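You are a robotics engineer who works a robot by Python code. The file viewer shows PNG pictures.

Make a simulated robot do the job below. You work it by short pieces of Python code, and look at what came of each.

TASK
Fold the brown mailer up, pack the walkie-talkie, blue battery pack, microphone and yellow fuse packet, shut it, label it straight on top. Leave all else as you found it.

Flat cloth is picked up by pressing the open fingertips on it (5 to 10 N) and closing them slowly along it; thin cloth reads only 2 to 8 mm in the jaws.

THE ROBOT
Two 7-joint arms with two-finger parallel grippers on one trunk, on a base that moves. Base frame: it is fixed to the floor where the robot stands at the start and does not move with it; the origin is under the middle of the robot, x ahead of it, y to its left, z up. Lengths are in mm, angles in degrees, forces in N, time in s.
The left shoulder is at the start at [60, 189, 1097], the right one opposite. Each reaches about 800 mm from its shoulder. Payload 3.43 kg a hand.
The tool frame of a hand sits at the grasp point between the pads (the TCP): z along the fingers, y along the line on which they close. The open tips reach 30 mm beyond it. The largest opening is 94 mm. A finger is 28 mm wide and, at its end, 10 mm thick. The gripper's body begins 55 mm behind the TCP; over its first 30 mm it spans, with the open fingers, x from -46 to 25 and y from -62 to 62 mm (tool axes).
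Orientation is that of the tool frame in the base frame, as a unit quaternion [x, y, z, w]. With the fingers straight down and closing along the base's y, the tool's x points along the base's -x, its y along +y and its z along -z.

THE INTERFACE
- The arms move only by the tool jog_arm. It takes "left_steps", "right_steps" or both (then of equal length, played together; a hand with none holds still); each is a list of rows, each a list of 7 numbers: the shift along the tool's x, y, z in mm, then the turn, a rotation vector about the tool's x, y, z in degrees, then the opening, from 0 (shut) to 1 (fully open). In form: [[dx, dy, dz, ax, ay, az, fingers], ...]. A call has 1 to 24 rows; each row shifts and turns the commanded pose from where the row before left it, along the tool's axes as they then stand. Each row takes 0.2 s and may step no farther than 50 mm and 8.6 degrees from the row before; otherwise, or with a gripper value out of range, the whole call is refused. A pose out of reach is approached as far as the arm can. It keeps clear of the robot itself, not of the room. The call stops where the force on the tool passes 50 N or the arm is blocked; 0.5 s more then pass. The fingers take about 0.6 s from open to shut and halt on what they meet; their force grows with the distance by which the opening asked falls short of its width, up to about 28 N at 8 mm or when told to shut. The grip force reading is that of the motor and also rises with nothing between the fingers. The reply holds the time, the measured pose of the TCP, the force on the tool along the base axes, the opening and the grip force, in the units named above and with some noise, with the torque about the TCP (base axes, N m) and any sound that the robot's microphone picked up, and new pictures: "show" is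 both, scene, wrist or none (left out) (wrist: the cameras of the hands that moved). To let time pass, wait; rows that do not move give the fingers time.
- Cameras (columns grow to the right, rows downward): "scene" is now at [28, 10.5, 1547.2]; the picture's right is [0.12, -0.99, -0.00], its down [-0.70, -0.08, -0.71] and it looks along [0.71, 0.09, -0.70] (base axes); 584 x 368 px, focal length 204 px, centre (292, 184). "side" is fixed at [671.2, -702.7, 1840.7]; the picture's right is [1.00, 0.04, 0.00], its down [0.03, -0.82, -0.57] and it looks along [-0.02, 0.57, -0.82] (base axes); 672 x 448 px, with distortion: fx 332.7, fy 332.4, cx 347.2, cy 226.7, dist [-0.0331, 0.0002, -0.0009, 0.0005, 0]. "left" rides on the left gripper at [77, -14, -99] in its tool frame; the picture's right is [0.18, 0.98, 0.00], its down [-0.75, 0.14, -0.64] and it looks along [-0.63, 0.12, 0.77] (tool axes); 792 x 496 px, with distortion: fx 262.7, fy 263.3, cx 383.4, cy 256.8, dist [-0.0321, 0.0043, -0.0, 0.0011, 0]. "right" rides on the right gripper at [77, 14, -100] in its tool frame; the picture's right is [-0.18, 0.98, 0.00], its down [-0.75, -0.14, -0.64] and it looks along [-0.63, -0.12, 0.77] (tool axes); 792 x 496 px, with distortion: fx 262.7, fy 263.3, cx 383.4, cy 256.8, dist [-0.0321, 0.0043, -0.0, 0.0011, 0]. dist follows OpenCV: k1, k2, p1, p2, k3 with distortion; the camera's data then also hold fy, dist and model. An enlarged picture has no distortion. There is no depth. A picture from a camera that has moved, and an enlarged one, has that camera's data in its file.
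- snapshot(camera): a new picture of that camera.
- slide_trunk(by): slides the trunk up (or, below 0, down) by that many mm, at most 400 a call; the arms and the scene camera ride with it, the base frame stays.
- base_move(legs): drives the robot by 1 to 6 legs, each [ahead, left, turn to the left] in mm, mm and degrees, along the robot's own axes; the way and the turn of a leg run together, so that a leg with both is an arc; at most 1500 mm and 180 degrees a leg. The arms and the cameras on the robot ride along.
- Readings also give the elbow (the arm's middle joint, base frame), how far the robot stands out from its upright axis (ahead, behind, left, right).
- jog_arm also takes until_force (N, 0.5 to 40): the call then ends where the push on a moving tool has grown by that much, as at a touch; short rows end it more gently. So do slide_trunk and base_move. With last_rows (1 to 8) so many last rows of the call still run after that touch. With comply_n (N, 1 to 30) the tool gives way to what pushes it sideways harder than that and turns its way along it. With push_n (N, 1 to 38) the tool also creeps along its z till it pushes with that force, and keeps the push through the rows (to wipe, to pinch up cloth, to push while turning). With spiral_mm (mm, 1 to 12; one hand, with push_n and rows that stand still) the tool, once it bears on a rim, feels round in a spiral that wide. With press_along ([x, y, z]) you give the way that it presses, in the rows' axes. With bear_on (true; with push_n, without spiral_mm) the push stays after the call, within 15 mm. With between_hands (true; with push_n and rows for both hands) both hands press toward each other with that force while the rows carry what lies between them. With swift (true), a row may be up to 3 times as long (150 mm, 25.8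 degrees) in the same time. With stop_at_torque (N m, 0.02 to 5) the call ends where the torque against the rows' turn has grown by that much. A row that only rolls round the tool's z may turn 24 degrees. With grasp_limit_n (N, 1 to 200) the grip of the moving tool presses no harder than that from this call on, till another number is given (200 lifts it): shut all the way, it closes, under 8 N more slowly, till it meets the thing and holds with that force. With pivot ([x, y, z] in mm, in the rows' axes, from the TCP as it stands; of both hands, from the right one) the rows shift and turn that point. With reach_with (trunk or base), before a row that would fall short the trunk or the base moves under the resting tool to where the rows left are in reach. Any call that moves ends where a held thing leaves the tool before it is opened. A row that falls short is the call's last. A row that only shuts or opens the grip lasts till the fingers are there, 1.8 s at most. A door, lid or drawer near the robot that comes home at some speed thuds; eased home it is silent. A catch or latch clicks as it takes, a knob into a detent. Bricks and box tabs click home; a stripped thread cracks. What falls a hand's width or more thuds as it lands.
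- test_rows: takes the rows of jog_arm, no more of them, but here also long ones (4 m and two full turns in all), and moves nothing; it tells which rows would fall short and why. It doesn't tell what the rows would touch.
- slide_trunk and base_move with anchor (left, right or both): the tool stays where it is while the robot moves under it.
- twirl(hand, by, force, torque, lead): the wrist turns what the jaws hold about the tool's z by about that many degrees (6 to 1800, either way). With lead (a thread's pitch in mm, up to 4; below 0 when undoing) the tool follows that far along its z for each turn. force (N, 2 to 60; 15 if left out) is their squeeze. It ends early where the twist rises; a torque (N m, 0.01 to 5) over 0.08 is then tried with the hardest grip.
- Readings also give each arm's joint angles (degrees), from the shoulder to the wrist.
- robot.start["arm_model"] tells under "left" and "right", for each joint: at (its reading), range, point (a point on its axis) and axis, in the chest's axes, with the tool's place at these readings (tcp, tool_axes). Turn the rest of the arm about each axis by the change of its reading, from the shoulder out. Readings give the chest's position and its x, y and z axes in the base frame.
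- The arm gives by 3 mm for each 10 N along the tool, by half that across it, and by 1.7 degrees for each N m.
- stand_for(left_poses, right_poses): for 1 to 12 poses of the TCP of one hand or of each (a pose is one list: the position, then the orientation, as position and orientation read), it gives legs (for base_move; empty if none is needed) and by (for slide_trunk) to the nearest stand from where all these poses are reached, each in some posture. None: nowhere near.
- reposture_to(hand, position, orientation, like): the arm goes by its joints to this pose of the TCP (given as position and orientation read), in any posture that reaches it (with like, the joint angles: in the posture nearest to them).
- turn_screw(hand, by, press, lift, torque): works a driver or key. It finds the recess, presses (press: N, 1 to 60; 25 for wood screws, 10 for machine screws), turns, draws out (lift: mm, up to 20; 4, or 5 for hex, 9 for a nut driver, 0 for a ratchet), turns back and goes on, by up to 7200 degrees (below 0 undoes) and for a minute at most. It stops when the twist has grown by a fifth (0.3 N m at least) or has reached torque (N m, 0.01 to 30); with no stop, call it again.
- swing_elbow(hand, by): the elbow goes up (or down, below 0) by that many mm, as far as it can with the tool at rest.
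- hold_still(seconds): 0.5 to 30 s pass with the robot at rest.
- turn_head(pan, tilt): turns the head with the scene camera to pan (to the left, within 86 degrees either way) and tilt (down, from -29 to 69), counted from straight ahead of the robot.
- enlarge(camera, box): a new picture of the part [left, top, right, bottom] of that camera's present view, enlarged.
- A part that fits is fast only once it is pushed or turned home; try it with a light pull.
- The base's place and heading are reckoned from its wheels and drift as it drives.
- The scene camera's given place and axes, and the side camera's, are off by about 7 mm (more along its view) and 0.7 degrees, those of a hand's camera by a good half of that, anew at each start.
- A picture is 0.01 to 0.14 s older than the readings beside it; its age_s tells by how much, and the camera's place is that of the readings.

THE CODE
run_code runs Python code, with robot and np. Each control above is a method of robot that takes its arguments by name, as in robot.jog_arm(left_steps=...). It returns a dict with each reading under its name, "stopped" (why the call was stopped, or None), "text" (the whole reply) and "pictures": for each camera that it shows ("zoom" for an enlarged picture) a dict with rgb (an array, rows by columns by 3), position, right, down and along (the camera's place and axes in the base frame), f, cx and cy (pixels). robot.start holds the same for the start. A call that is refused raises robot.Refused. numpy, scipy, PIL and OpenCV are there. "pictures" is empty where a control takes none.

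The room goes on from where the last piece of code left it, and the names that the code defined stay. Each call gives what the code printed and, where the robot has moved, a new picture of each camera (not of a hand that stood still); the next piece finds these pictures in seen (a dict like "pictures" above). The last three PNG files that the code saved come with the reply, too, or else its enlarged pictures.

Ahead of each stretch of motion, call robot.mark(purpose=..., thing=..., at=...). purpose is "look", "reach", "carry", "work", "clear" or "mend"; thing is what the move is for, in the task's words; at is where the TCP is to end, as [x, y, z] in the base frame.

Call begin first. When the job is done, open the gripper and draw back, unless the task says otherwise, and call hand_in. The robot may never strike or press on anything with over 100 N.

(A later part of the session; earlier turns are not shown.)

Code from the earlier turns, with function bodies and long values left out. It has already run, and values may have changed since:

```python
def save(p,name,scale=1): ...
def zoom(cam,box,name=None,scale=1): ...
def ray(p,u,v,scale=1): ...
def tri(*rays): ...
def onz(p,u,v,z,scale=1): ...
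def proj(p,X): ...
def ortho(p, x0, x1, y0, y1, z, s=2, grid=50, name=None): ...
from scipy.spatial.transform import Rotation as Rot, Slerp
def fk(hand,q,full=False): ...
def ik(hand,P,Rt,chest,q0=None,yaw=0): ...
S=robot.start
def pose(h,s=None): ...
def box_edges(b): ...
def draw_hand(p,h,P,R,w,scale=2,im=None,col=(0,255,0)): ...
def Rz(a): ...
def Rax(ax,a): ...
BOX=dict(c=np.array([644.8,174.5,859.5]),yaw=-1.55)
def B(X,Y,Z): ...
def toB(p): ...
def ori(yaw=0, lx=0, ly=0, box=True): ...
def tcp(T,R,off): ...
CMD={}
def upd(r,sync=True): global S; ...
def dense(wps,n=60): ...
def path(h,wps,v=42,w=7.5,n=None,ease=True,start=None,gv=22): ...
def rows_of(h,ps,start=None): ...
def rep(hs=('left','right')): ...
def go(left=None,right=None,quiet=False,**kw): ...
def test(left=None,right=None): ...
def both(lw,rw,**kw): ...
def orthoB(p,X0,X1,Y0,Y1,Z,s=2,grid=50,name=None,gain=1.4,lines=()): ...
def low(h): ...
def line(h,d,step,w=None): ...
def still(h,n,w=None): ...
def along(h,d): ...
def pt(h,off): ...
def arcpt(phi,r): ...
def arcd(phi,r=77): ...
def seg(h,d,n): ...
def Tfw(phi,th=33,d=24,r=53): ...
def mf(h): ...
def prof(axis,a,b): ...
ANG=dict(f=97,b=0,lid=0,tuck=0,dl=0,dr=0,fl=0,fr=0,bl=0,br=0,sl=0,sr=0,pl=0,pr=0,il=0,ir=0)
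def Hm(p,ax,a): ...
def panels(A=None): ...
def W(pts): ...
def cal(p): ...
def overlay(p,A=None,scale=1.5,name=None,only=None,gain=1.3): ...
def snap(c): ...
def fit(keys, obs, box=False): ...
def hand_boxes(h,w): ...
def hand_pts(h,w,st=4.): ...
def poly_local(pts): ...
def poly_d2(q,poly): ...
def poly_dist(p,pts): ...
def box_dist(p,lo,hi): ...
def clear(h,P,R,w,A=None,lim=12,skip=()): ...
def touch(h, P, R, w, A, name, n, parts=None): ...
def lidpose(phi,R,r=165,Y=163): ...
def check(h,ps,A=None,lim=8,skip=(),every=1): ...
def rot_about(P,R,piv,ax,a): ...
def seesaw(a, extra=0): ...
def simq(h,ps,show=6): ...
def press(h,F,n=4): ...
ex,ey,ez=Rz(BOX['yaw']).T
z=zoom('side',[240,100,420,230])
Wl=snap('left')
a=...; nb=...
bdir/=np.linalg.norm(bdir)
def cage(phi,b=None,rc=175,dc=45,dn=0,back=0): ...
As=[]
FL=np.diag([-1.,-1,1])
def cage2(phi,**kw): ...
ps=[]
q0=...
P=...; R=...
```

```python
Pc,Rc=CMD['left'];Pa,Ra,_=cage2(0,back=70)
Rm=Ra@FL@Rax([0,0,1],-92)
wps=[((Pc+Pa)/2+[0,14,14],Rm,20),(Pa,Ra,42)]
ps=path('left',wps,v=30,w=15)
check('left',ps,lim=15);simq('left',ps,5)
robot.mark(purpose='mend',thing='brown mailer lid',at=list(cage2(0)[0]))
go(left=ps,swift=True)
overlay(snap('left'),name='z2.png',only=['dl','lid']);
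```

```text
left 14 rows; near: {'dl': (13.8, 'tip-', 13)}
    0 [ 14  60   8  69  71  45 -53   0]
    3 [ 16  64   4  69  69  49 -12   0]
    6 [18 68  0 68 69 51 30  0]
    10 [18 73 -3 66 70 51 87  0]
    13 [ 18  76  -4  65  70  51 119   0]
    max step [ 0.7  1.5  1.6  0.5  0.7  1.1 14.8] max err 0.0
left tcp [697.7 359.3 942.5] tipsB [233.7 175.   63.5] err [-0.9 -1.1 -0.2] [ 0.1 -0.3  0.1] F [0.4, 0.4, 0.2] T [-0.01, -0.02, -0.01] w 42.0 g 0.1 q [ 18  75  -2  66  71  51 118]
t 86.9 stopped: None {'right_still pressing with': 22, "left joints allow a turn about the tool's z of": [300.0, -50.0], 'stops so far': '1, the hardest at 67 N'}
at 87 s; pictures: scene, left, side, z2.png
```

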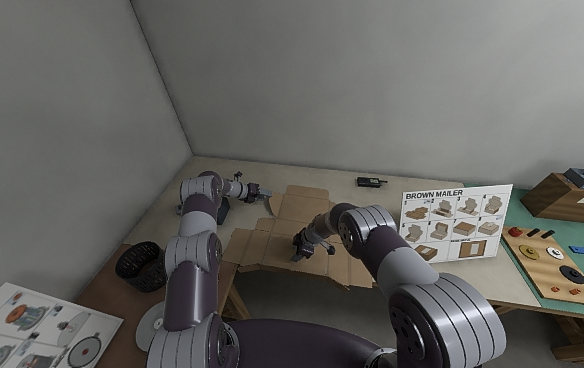

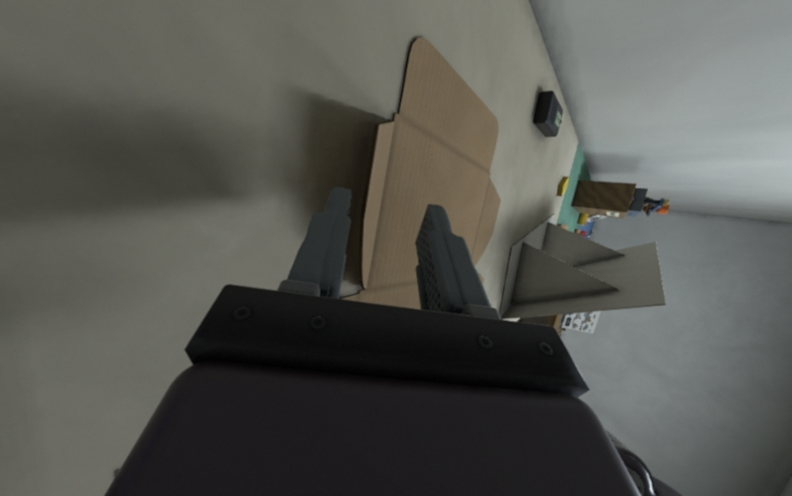

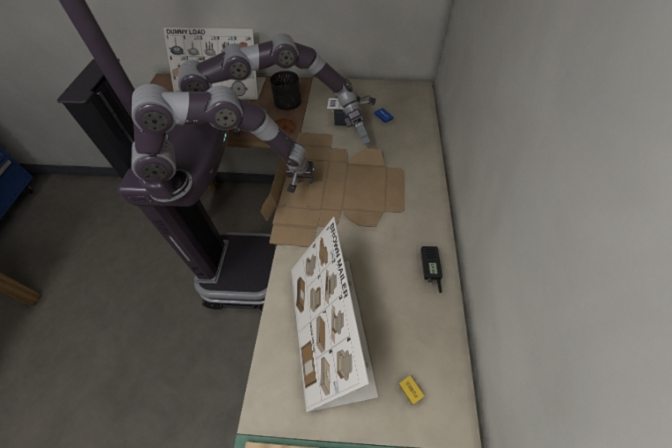

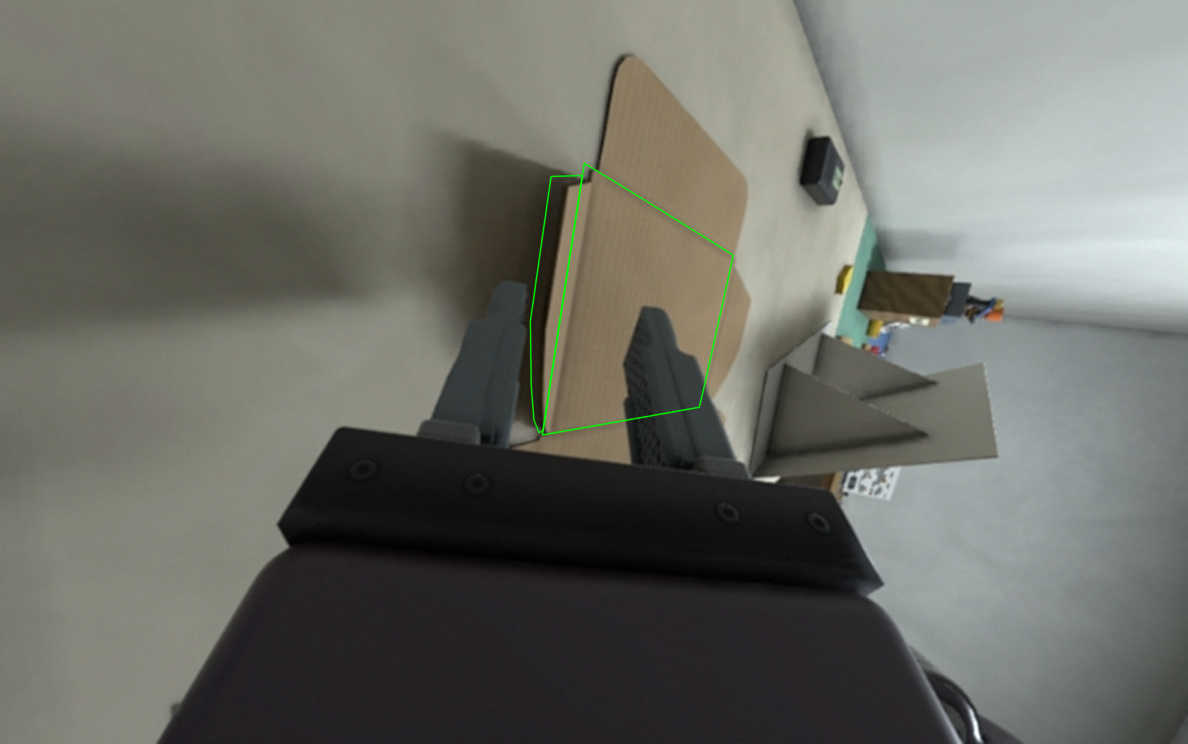

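```python
BOX.update(nb);ex,ey,ez=Rz(BOX['yaw']).T
ps=[(*cage2(0,back=b)[:2],w) for b,w in[(62,42),(48,38),(33,26),(18,14),(6,7),(1,0),(1,0),(1,0)]]
go(left=ps,grasp_limit_n=8);print(low('left')-BOX['c'][2],mf('left'))
robot.mark(purpose='work',thing='brown mailer back wall',at=list(cage2(82)[0]))
ps=[(*cage2(p)[:2],0) for p in(2,6,11,16,21,26,31,35,35,35)]
go(left=ps);print(mf('left'))
z=zoom('side',[240,90,420,230]);overlay(z,dict(b=35,dl=53),name='z1.png');overlay(snap('left'),dict(b=35,dl=53),name='z2.png');
```

```text
left tcp [731.4 313.6 898.6] tipsB [267.3 134.   19.6] err [-0.3 -0.7  0.1] [-0.  -0.1  0.1] F [0.2, 0.0, -0.1] T [-0.03, -0.04, -0.04] w 15.2 g 0.6 q [ 13  89  -6  49  69  49 127]
t 89.0 stopped: None {'left_mean force': [0.02, 0.55, -0.03], 'right_mean force': [-3.52, -1.67, 21.8], 'right_still pressing with': 22, "left joints allow a turn about the tool's z of": [310.0, -40.0], 'stops so far': '1, the hardest at 67 N'}
2.6703586155192625 [0.02, 0.55, -0.03]
left tcp [679.4 310.7 992.4] tipsB [215.6 128.1 113.4] err [-0.3 -2.2 -2.5] [-0.2  0.   0.3] F [-3.8, -2.5, -7.8] T [-0.11, -0.14, 0.22] w 7.1 g 14.0 q [14 61  3 78 77 47 92]
t 91.7 stopped: None {'left_mean force': [-4.04, -2.69, -8.31], 'right_mean force': [-1.62, -2.1, 23.05], 'right_still pressing with': 22, "left joints allow a turn about the tool's z of": [270.0, -80.0], 'stops so far': '1, the hardest at 67 N'}
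[-4.04, -2.69, -8.31]
at 92 s; pictures: scene, left, side, z1.png, z2.png
```

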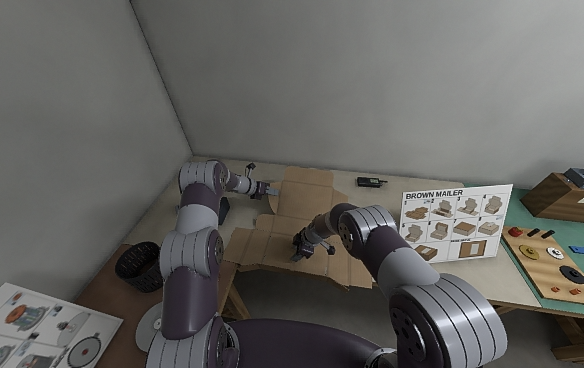

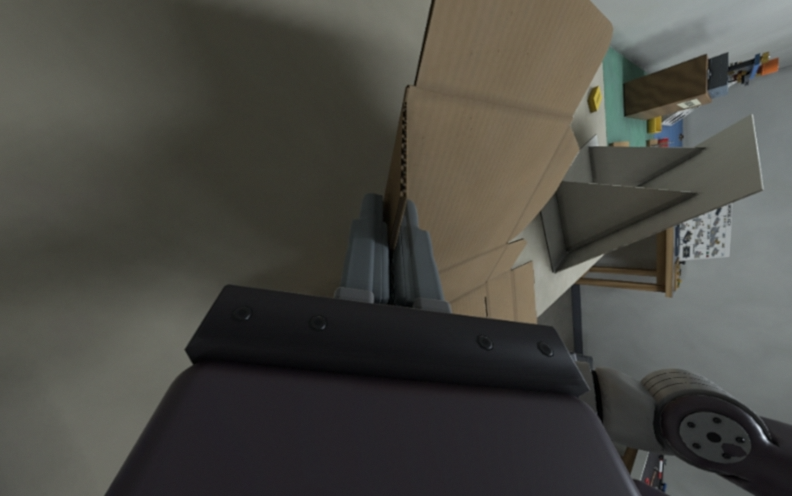

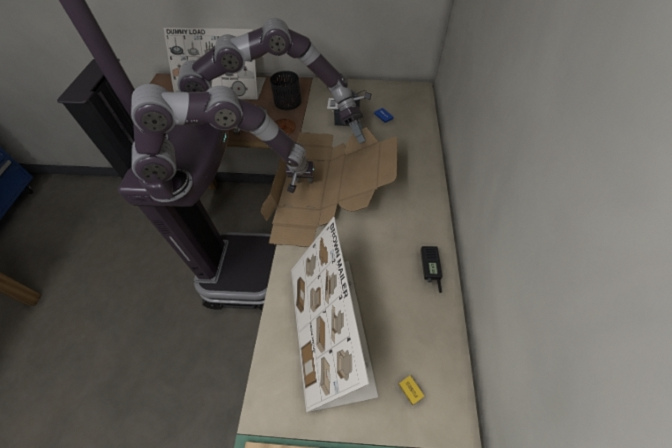

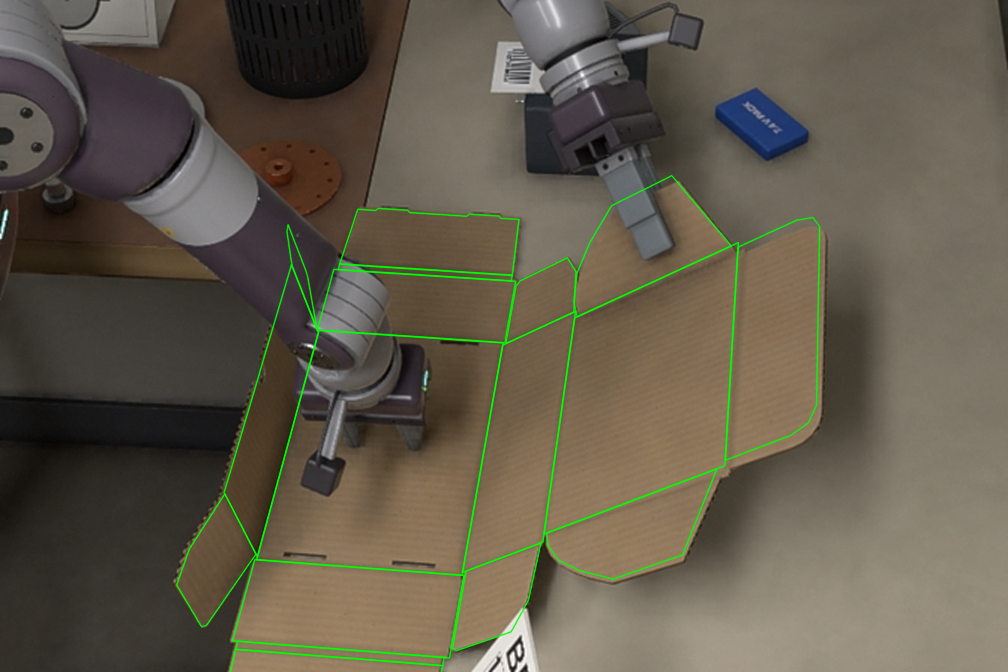

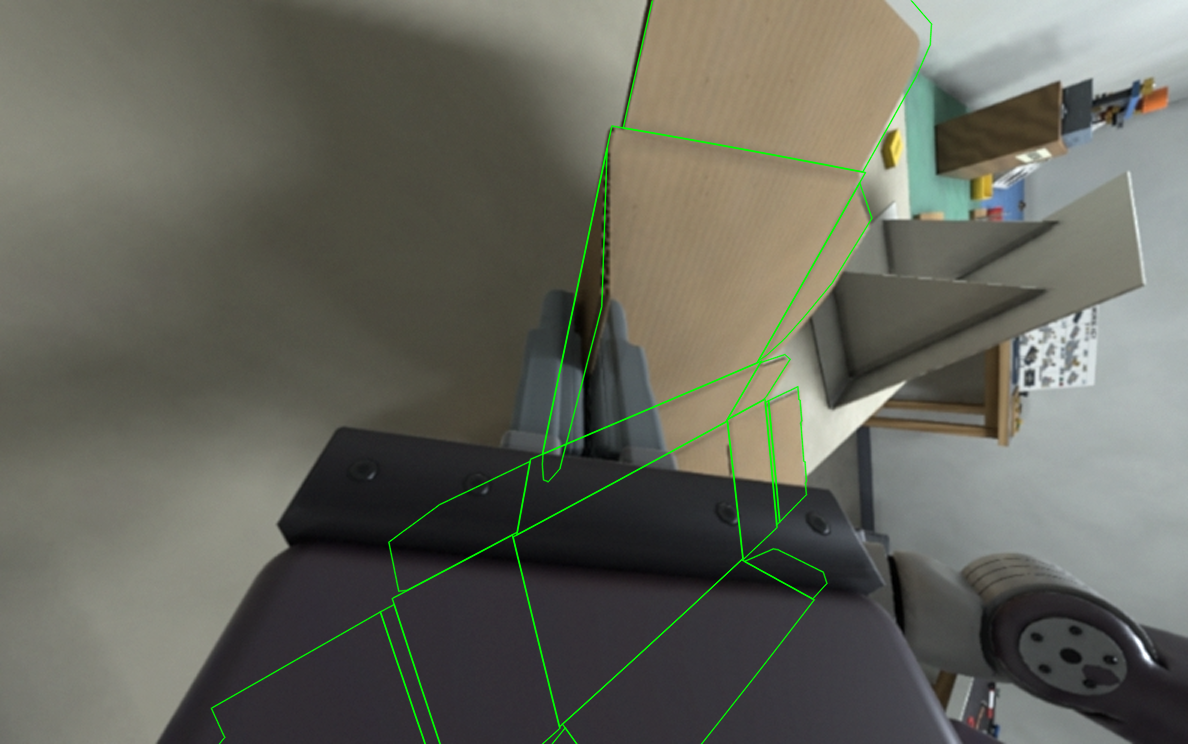

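```python
ps=[(*cage2(p)[:2],10) for p in(35,36,40,46,53,60,66,72,77,80,80,80,80)]
go(left=ps,grasp_limit_n=200);print(mf('left'))
z=zoom('side',[240,70,420,230]);overlay(z,dict(b=80,dl=44),name='z1.png');overlay(snap('left'),dict(b=80,dl=44),name='z2.png');
```

```text
left tcp [ 557.4  326.5 1046.8] tipsB [ 93.2 137.3 167.9] err [0.4 1.5 4. ] [ 0.2 -0.7  0.4] F [2.8, 3.3, 4.9] T [-0.04, -0.19, 0.21] w 11.8 g 6.6 q [ 20  33  16 105  84  48  42]
t 95.7 stopped: None {'left_mean force': [2.61, 3.69, 4.73], 'right_mean force': [0.08, -3.16, 21.97], 'right_still pressing with': 22, "left joints allow a turn about the tool's z of": [240.0, -130.0], 'stops so far': '1, the hardest at 67 N'}
[2.61, 3.69, 4.73]
at 96 s; pictures: scene, left, side, z1.png, z2.png
```

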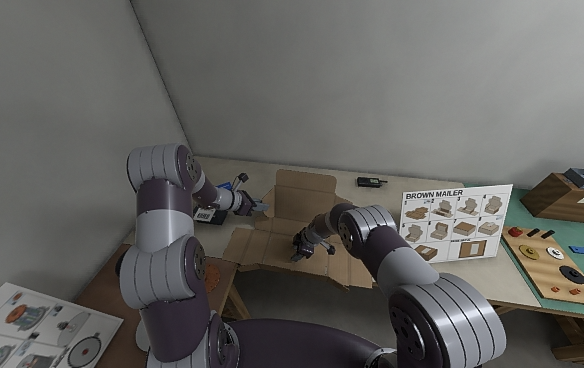

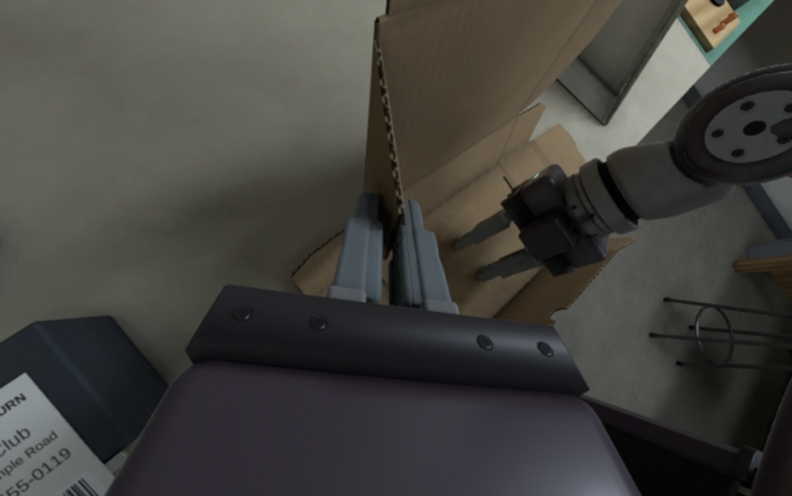

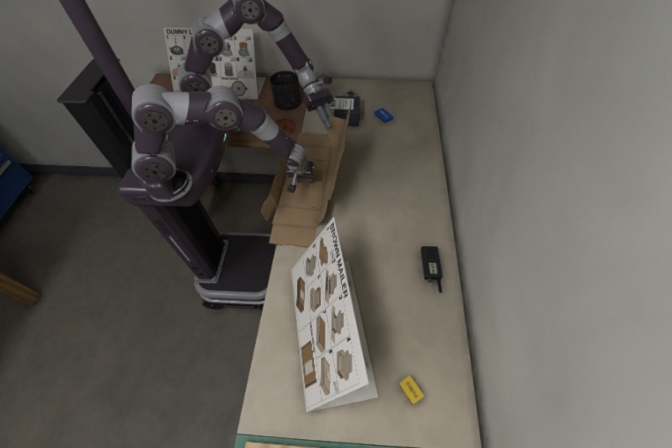

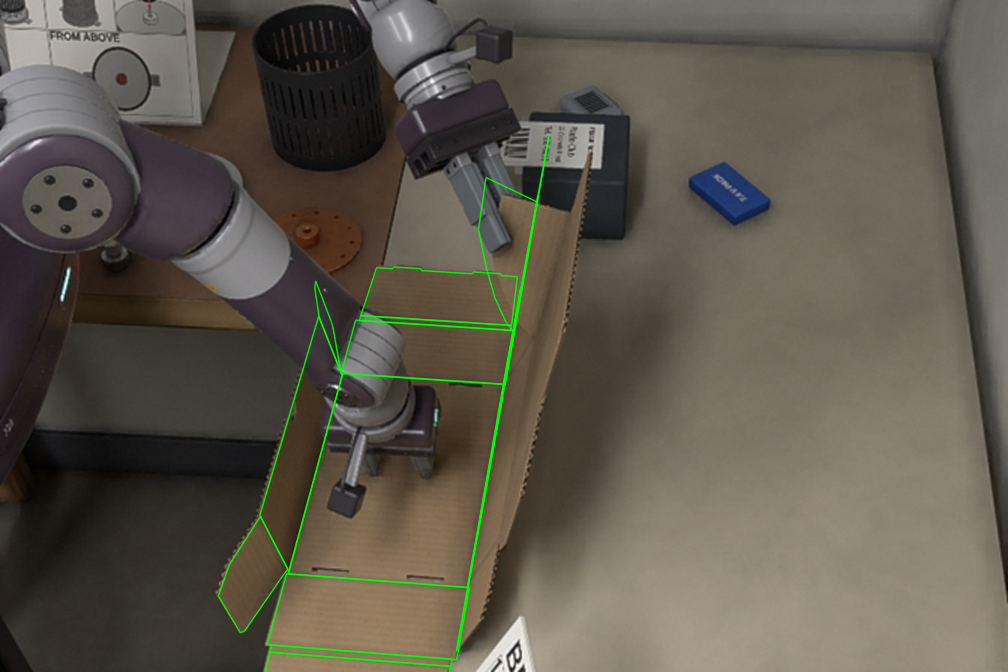

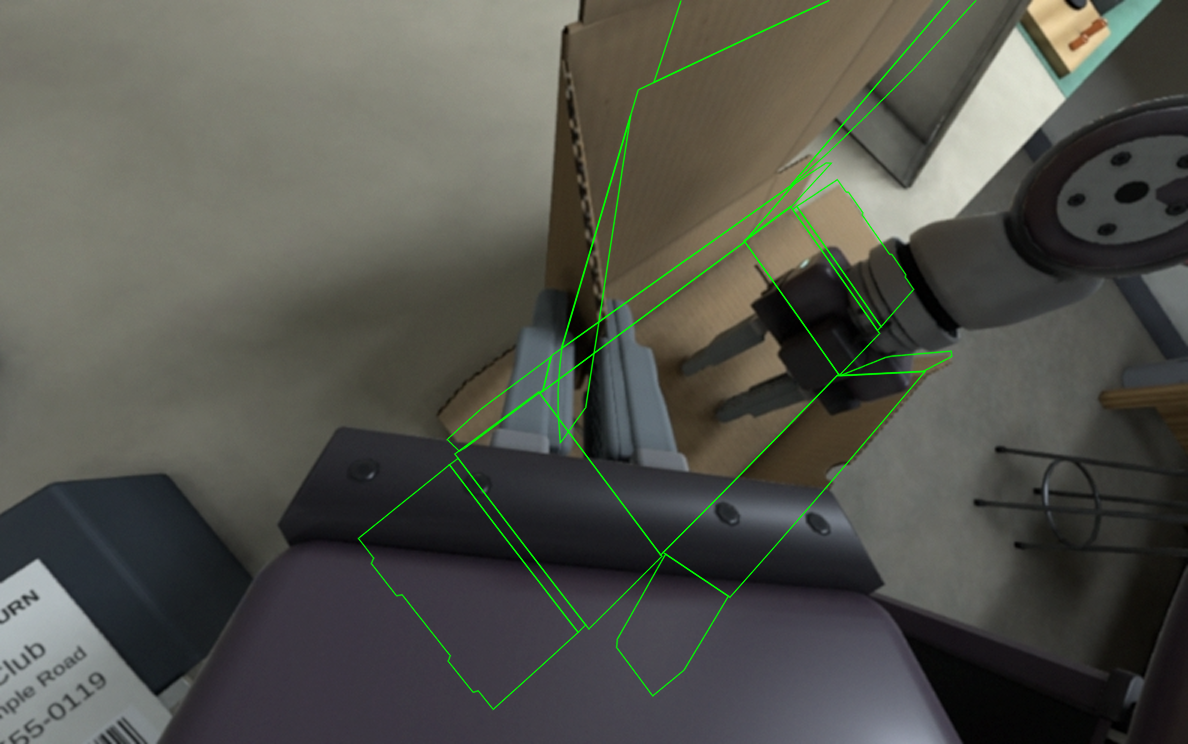

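```python
Wl=snap('left');ANG.update(b=73,dl=65)
z2_=zoom('side',[305,95,365,150],'z1.png',1.5)
a,nb=fit(['b','lid','dl','tuck'],[(z,1.5,'lid',2,(571,210)),(z,1.5,'dl',5,(501,196)),(z,1.5,'lid',3,(503,546)),(Wl,1.5,'lid',2,(566,27)),(Wl,1.5,'dl',5,(601,298)),(z,1.5,'tuck',4,(588,160)),(Wl,1.5,'bl',3,(439,412))],box=False)
ANG.update(a);P,R=pose('left');print(((W(panels()['dl'])-P)@R).round(1))
overlay(z,name='z2.png');zoom('left',[310,150,480,320],'z3.png',1.3);
```

```text
{'b': np.float64(45.8), 'lid': np.float64(38.7), 'dl': np.float64(63.9), 'tuck': np.float64(-6.9)} [] res [   0.1    5.4    1.3   15.6   29.9 -105.    -6.1   13.9   -6.4   11.8   -0.8    3.4  -14.    -8.3]
[[-52.2 -28.6 131.4]
 [-57.2 -24.5 120.7]
 [-58.  -17.4  97.9]
 [-50.4 -10.5  71.4]
 [-36.   -3.   39. ]
 [ 10.9  -0.4   5. ]
 [ 69.5 -22.   43.1]]
at 96 s; pictures: z1.png, z2.png, z3.png
```

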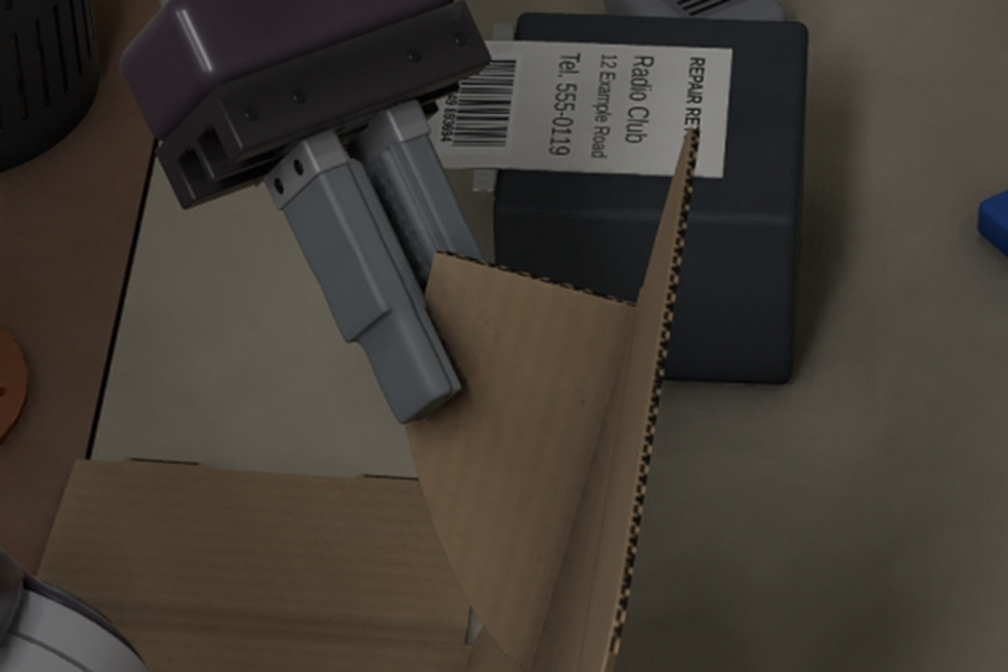

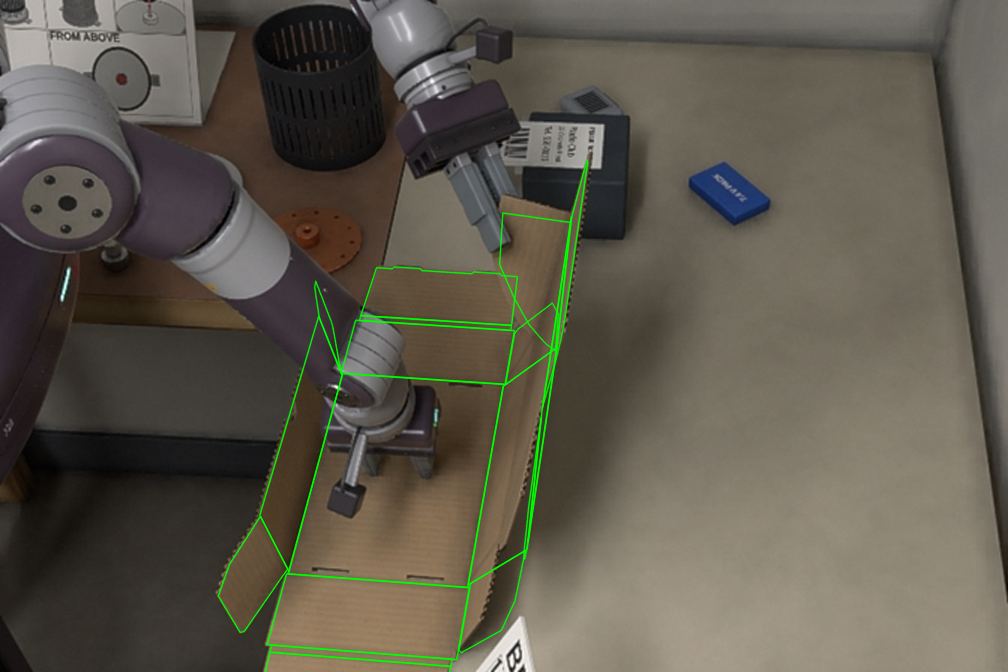

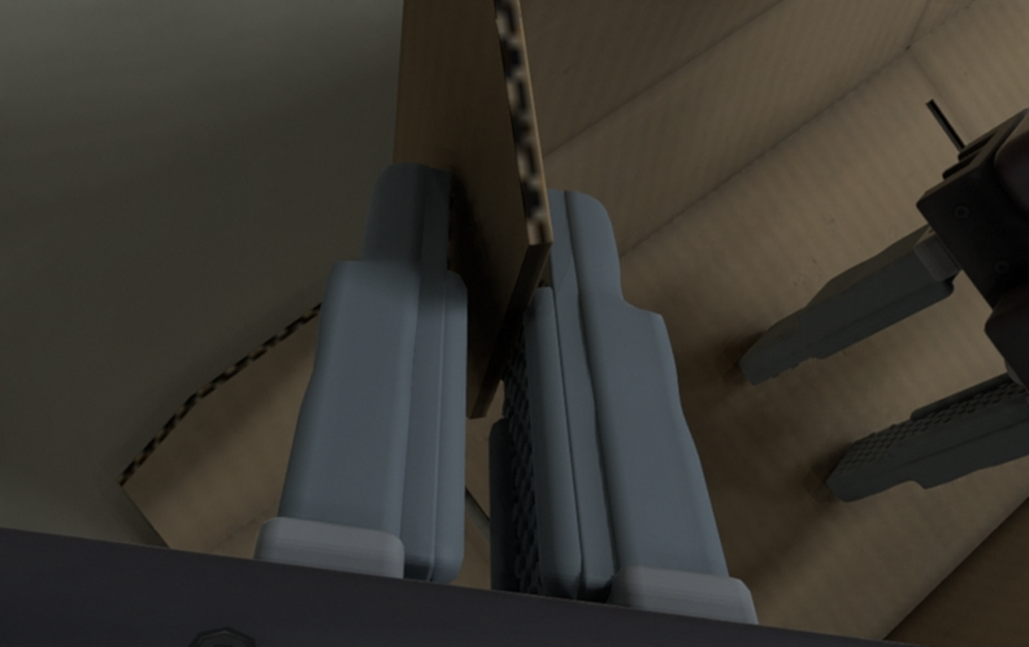

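```python
ANG.update(b=73,lid=0,dl=65,tuck=0)
a,nb=fit(['b','lid','dl','tuck'],[(z,1.5,'lid',2,(571,210)),(z,1.5,'dl',5,(501,196)),(Wl,1.5,'lid',2,(566,27)),(Wl,1.5,'dl',5,(601,298)),(z,1.5,'tuck',3,(590,152)),(Wl,1.5,'bl',2,(439,412))],box=False)
ANG.update(a);P,R=pose('left');print(((W(panels()['dl'])-P)@R).round(1))
overlay(z,name='z1.png');overlay(Wl,name='z2.png');overlay(zoom('scene',[225,150,365,280]),name='z3.png');
```

```text
{'b': np.float64(66.3), 'lid': np.float64(9.1), 'dl': np.float64(64.3), 'tuck': np.float64(0.7)} [] res [  1.8  -4.3  -1.4  -3.5  -4.3  -2.1   1.7   5.    0.9  -3.3  14.9 -15.2]
[[-52.1 -11.  110.4]
 [-55.4  -7.1  99. ]
 [-53.1  -1.3  75.9]
 [-42.    3.2  50.1]
 [-23.5   7.3  19.2]
 [ 26.8   3.4  -9.4]
 [ 78.5 -21.2  36.2]]
at 96 s; pictures: z1.png, z2.png, z3.png
```

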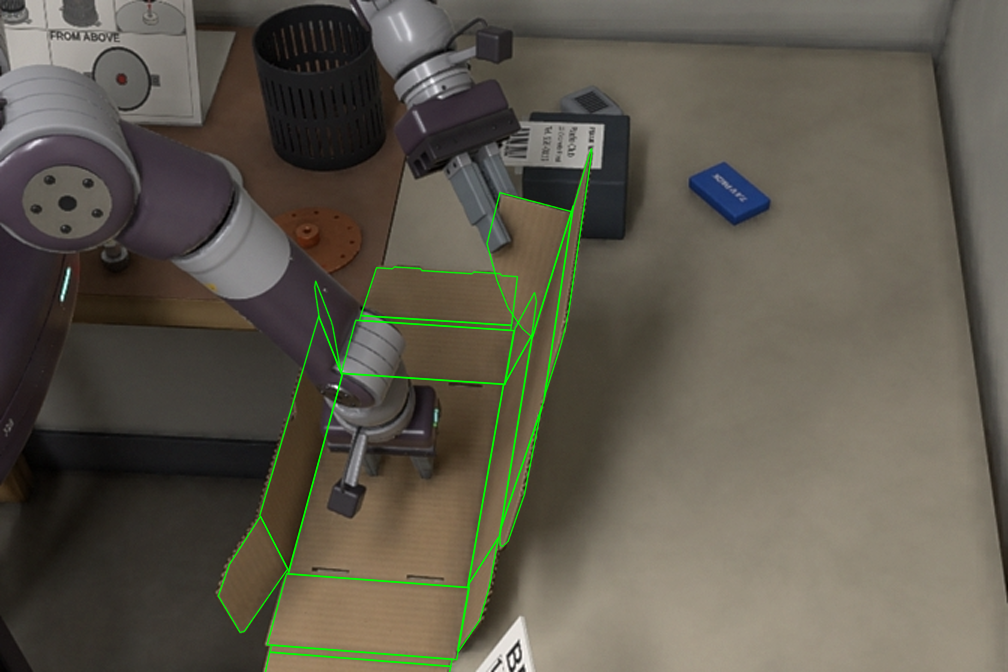

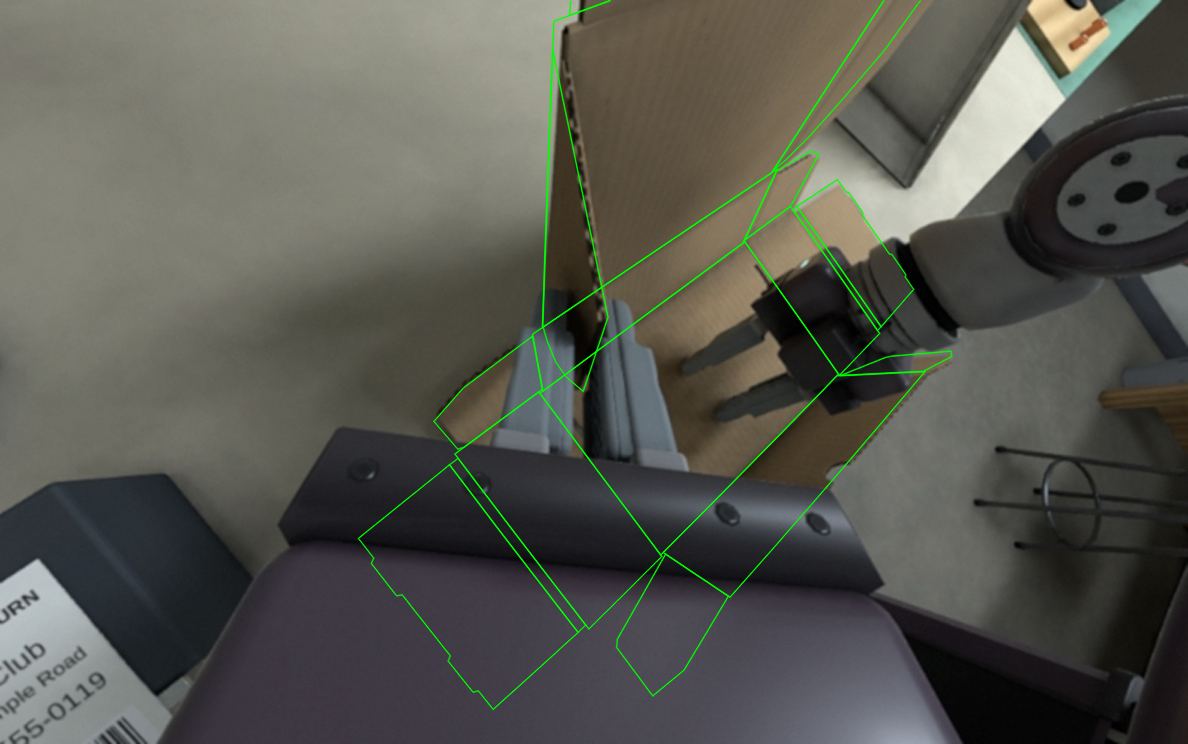

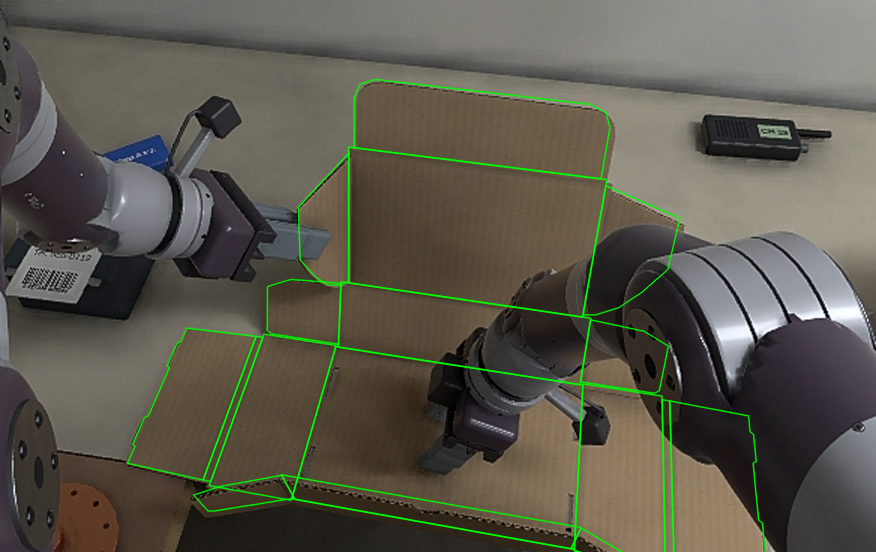

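```python
Rrod=cage2(20,b=(-0.42,0.66,0.62))[1]
def rod(phi,R=None,r=178,Y=98,lid=0):
    R=Rrod if R is None else R
    s,c=np.sin(np.radians(phi)),np.cos(np.radians(phi))
    P=tcp(B(81.5+r*c,Y,1.4+r*s),R,(0,0,30))
    return touch('left',P,R,0,dict(b=phi,lid=0),['lid'],(-s,0,c),parts=('tip','fin')),R,0
q0=np.array(S['left_joint angles'],float);q0[6]=105
for phi in(16,20,30,45,60,75,90,105,120,135,150):
    P,R,w=rod(phi,r=np.interp(phi,[20,90],[185,140]));q0,e=ik('left',P,R,np.array(S['chest position']),q0)
    be=min(b for b in range(30,95,3) if 'dl' not in clear('left',P,R,0,dict(b=phi,lid=0,dl=b),lim=0.5) and b>=cage(phi,b=(-0.42,0.66,0.62))[2]-3)
    print(phi,be,toB(P+30*R[:,2]),clear('left',P,R,0,dict(b=phi,lid=0,dl=be),lim=20),q0.round(),round(e,1))
```

```text
Traceback (most recent call last):
  File "code54", line 10, in <module>
    be=min(b for b in range(30,95,3) if 'dl' not in clear('left',P,R,0,dict(b=phi,lid=0,dl=b),lim=0.5) and b>=cage(phi,b=(-0.42,0.66,0.62))[2]-3)
ValueError: min() iterable argument is empty
at 96 s; pictures: none, as the robot has not moved
```

```python
def partd(h,P,R,w,A,k):
    PN=panels(A)[k];return {n:round(float(poly_dist((p@R.T+P-BOX['c'])@Rz(BOX['yaw']),PN).min()-1.4)) for n,p in hand_pts(h,w).items() if n in('body','motor','cam')}
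q0=np.array(S['left_joint angles'],float);q0[6]=105
for phi in(16,20,30,45,60,75,90,105,120,135,150):
    P,R,w=rod(phi,r=np.interp(phi,[20,90],[185,140]));q0,e=ik('left',P,R,np.array(S['chest position']),q0)
    be=max(37,cage(phi,b=(-0.42,0.66,0.62))[2]+4);A=dict(b=phi,lid=0,dl=be)
    print(phi,round(be),toB(P+30*R[:,2]),clear('left',P,R,0,A,lim=20,skip=('dl',)),partd('left',P,R,0,A,'dl'),q0.round(),round(e,1))
```

```text
16 51 [271.3  98.   10.5] {'lid': (-0.3, 'fin+'), 'table': (-2.5, 'tip-')} {'body': -1, 'motor': -1, 'cam': 21} [ 10.  98. -12.  41.  65.  54. 122.] 1.4
20 52 [270.3  98.   23.5] {'lid': (-0.5, 'fin+'), 'table': (10.5, 'tip-')} {'body': -1, 'motor': -1, 'cam': 26} [ 10.  96. -12.  44.  66.  54. 121.] 0.4
30 53 [259.7  98.   49.9] {'lid': (-0.1, 'fin+')} {'body': -1, 'motor': -1, 'cam': 35} [ 10.  87. -11.  56.  69.  53. 116.] 0.0
45 52 [235.9  98.   85.9] {'lid': (-0.1, 'fin+')} {'body': -1, 'motor': -1, 'cam': 47} [ 11.  76.  -8.  70.  72.  51. 109.] 0.0
60 50 [203.1  98.  115.1] {'lid': (-0.1, 'fin+')} {'body': -1, 'motor': -1, 'cam': 57} [ 11.  65.  -6.  83.  76.  50. 103.] 0.0
75 45 [162.9  98.  134.5] {'lid': (-0.1, 'fin+'), 'tuck': (8.7, 'body')} {'body': -1, 'motor': -1, 'cam': 65} [13. 56. -3. 95. 80. 50. 95.] 0.0
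90 37 [118.6  98.  141.4] {'lid': (-0.0, 'fin+'), 'tuck': (9.5, 'body')} {'body': -1, 'motor': -1, 'cam': 73} [ 14.  49.   0. 105.  84.  50.  86.] 0.0
105 37 [ 71.9  98.  143.8] {'lid': (0.2, 'fin+'), 'tuck': (6.3, 'body')} {'body': -1, 'motor': -1, 'cam': 85} [ 17.  43.   4. 115.  88.  50.  77.] 0.0
120 37 [ 26.7  98.  131.4] {'lid': (-0.0, 'tip-'), 'tuck': (2.4, 'body')} {'body': -1, 'motor': -1, 'cam': 95} [ 19.  40.   8. 122.  92.  51.  66.] 0.0
135 37 [ -5.1  98.  112.8] {'lid': (-0.0, 'tip-'), 'tuck': (18.0, 'body')} {'body': 16, 'motor': 14, 'cam': 112} [ 22.  40.  12. 125.  96.  51.  56.] 0.0
150 37 [-31.   98.   86.5] {'lid': (0.0, 'tip-')} {'body': 36, 'motor': 31, 'cam': 125} [ 24.  43.  17. 126.  99.  52.  47.] 0.0
at 96 s; pictures: none, as the robot has not moved
```

```python
def cage3(phi,w=26,rt=190,dt=2,rollphi=None):
    b=bdir;rp=phi if rollphi is None else rollphi
    R=cage2(rp)[1];s,c=np.sin(np.radians(phi)),np.cos(np.radians(phi));u=np.array([c,0,s])
    e=b-(b@u)*u;e/=np.linalg.norm(e)
    T=B(*(np.array([81.5,117.7,1.4])+rt*u+dt*e))
    return T-30*R[:,2]+(w/2-1.4)*R[:,1],R,w
for phi in(14,20,35,50,70,90,105,120,135,150):
    P,R,w=cage3(phi,rollphi=min(phi,112));be=max(37,cage(phi)[2]);A=dict(b=phi,lid=0,dl=be)
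    print(phi,round(be),clear('left',P,R,w,A,lim=12,skip=('dl',)),partd('left',P,R,w,A,'dl'),ik('left',P,R,np.array(S['chest position']),S['left_joint angles']))
ps=[(*cage2(p)[:2],w) for p,w in[(77,10),(71,10),(63,10),(55,11),(47,12),(39,13),(32,14),(27,15),(27,15),(27,15)]]
robot.mark(purpose='mend',thing='brown mailer lid',at=list(cage3(20)[0]))
go(left=ps);print(mf('left'))
z=zoom('side',[240,90,420,230]);overlay(z,dict(b=25,lid=0,dl=50),name='z1.png');overlay(snap('left'),dict(b=25,lid=0,dl=50),name='z2.png',only=['dl','lid']);
```

```text
14 51 {'lid': (0.0, 'tip-')} {'body': 7, 'motor': 21, 'cam': 63} (array([  9.9,  78.6,  -1.6,  57.4,  72. ,  46.8, 115. ]), 0.0009559775462662741)
20 52 {'lid': (0.0, 'tip-')} {'body': 9, 'motor': 22, 'cam': 63} (array([ 10.1,  73.9,  -0.3,  61.9,  72.8,  46.6, 109.7]), 0.0008206852256567524)
35 53 {'lid': (0.8, 'tip-')} {'body': 16, 'motor': 28, 'cam': 65} (array([10.7, 62.3,  2.8, 73.2, 75.1, 46.2, 96.5]), 0.0005673538970501573)
50 52 {'lid': (0.0, 'tip-')} {'body': 15, 'motor': 32, 'cam': 74} (array([11.7, 51.2,  6.1, 84.5, 77.6, 46.1, 82.6]), 0.0003766266334497183)
70 48 {'lid': (0.1, 'tip-')} {'body': 16, 'motor': 31, 'cam': 87} (array([14. , 37.6, 11. , 98.7, 81.3, 46.3, 61.3]), 0.00015653707618819588)
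90 39 {'lid': (0.2, 'tip-')} {'body': 21, 'motor': 34, 'cam': 93} (array([ 17.4,  26. ,  17.7, 110.9,  85.3,  47.1,  33.8]), 7.175422199860619e-05)
105 37 {'lid': (0.0, 'tip-')} {'body': 29, 'motor': 39, 'cam': 93} (array([ 21.1,  18.7,  25.6, 116.9,  88. ,  48.1,   7.1]), 0.00025609246340465083)
120 37 {'lid': (0.5, 'tip-')} {'body': 37, 'motor': 47, 'cam': 92} (array([ 25.4,  13.7,  35. , 120.1,  90.5,  49.2, -12.8]), 0.0003921409770510387)
135 37 {'lid': (1.3, 'tip-')} {'body': 46, 'motor': 56, 'cam': 94} (array([ 30. ,  12.4,  44.4, 120.6,  93.1,  50. , -23.9]), 0.00047243608158460345)
150 37 {'f': (9.3, 'tip+'), 'lid': (-0.4, 'fin+'), 'tuck': (5.8, 'fin+'), 'fl': (10.5, 'tip+')} {'body': 53, 'motor': 65, 'cam': 100} (array([ 34.5,  14.4,  54.5, 116.6,  95.5,  50.5, -34.7]), 0.000540151267517353)
left tcp [695.6 311.3 977. ] tipsB [231.6 129.7  97.9] err [-1.1 -0.8  0.6] [ 0.3  0.  -0.2] F [-1.0, 0.9, -0.7] T [0.01, 0.0, 0.03] w 15.3 g 0.5 q [ 13  66   2  71  74  47 100]
t 97.8 stopped: None {'left_mean force': [-0.02, 0.98, -0.91], 'right_mean force': [1.58, -4.01, 21.05], 'right_still pressing with': 22, "left joints allow a turn about the tool's z of": [280.0, -70.0], 'stops so far': '1, the hardest at 67 N'}
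[-0.02, 0.98, -0.91]
at 98 s; pictures: scene, left, side, z1.png, z2.png
```

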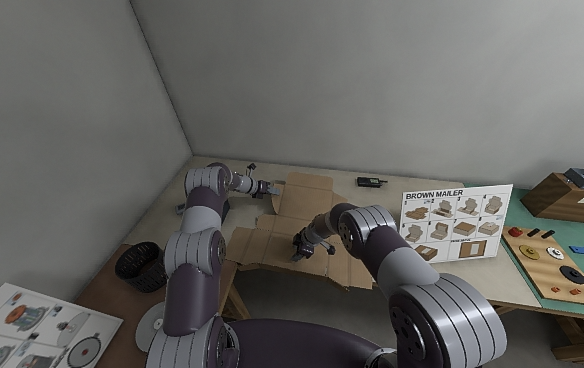

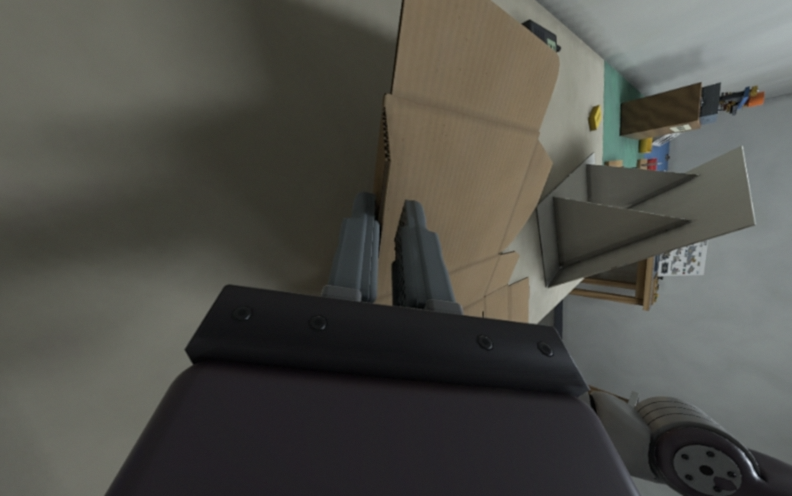

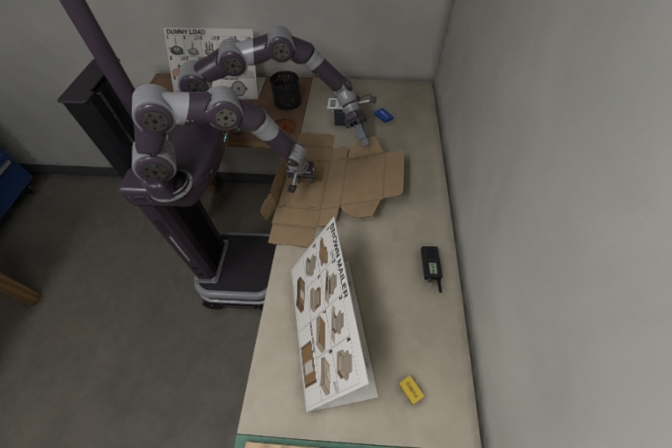

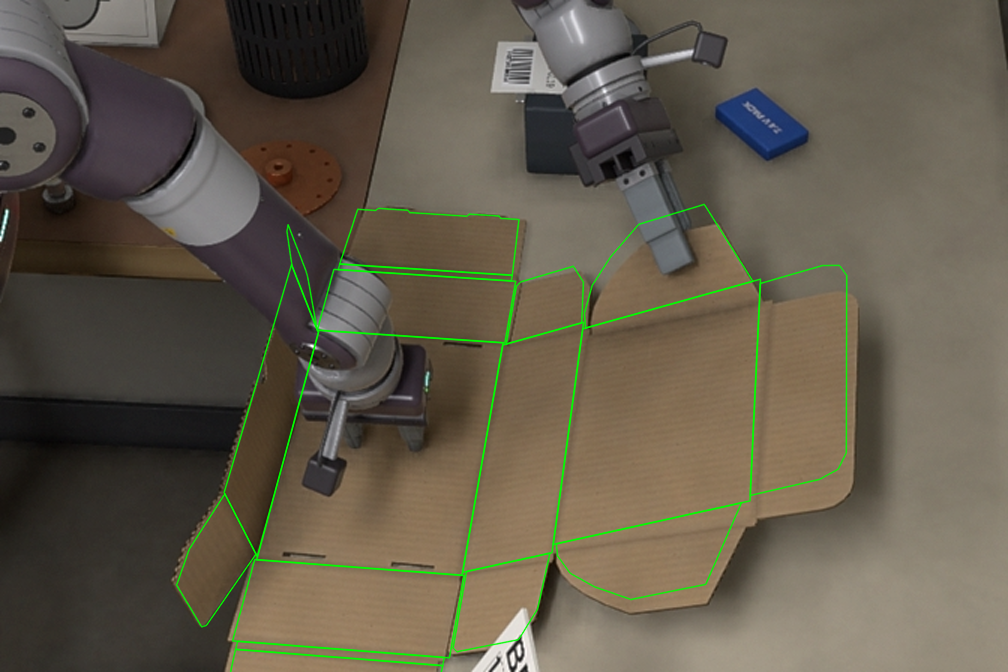

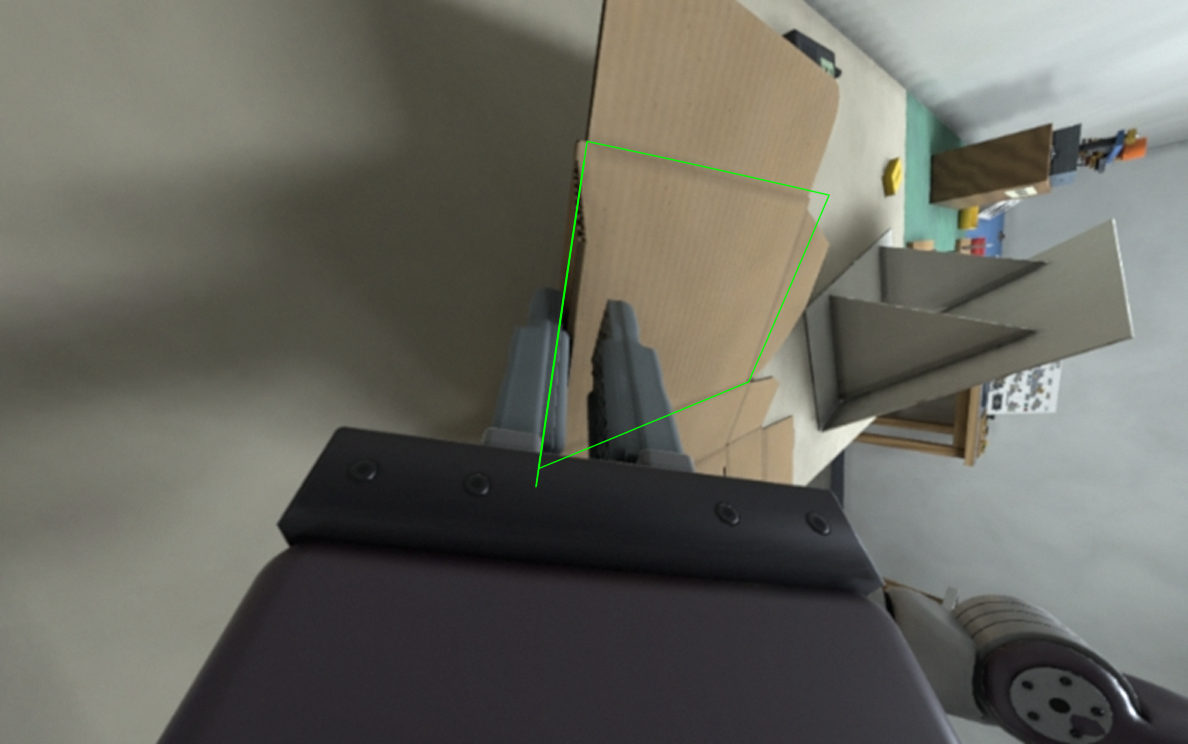

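```python
Wl=snap('left');ANG.update(b=20,lid=0,dl=50,tuck=0)
a,nb=fit(['b','dl'],[(z,1.5,'lid',2,(772,302)),(z,1.5,'dl',5,(714,225)),(z,1.5,'lid',3,(755,525)),(z,1.5,'dr',5,(708,603)),(z,1.5,'il',2,(525,220)),(z,1.5,'sr',3,(229,640)),(Wl,1.5,'lid',2,(578,141))],box=True)
ANG.update(a);BOX.update(nb);ex,ey,ez=Rz(BOX['yaw']).T;print(BOX)
ph=a['b']
ps=path('left',[cage3(ph-5,w=18,dt=22),cage3(ph-6,w=18,dt=0),cage3(ph-4,w=3,dt=0)],v=9,gv=8)
print(len(ps));go(left=ps+[(*ps[-1][:2],0)]*2,grasp_limit_n=15);print(mf('left'))
z=zoom('side',[240,90,420,230]);overlay(z,dict(b=ph-4),name='z1.png');overlay(snap('left'),dict(b=ph-4),name='z2.png',only=['dl','lid']);
```

```text
{'b': np.float64(20.9), 'dl': np.float64(62.5)} [ 0.5 -2.4 -1.1] res [-1.9 -0.7  0.3  0.3 -0.8 -1.1 -0.5  1.  -0.2  2.2 -1.2  0.6 -1.6 -3.1]
{'c': array([470.8, 173.7, 859.8]), 'yaw': np.float64(-4.358347517970666)}
11
left tcp [732.  288.8 936.6] tipsB [266.2 116.9  57.4] err [0. 0. 0.] [0. 0. 0.] F [0.4, 0.8, -0.3] T [-0.01, -0.03, 0.11] w 6.7 g 20.9 q [ 10  78  -2  57  70  47 115]
t 100.2 stopped: stopped in row 10 (right hand): the force on the tool passed its limit at 62 N (the readings are from after the stop); the commanded pose is now the measured one {"left joints allow a turn about the tool's z of": [300.0, -50.0], 'stops so far': '2, the hardest at 67 N', 'stopped in row 10 (right hand)': 'the force on the tool passed its limit at 62 N (the readings are from after the stop); the commanded pose is now the measured one'}
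None
at 100 s; hardest force stop 62 N; pictures: scene, left, side, z1.png, z2.png
```

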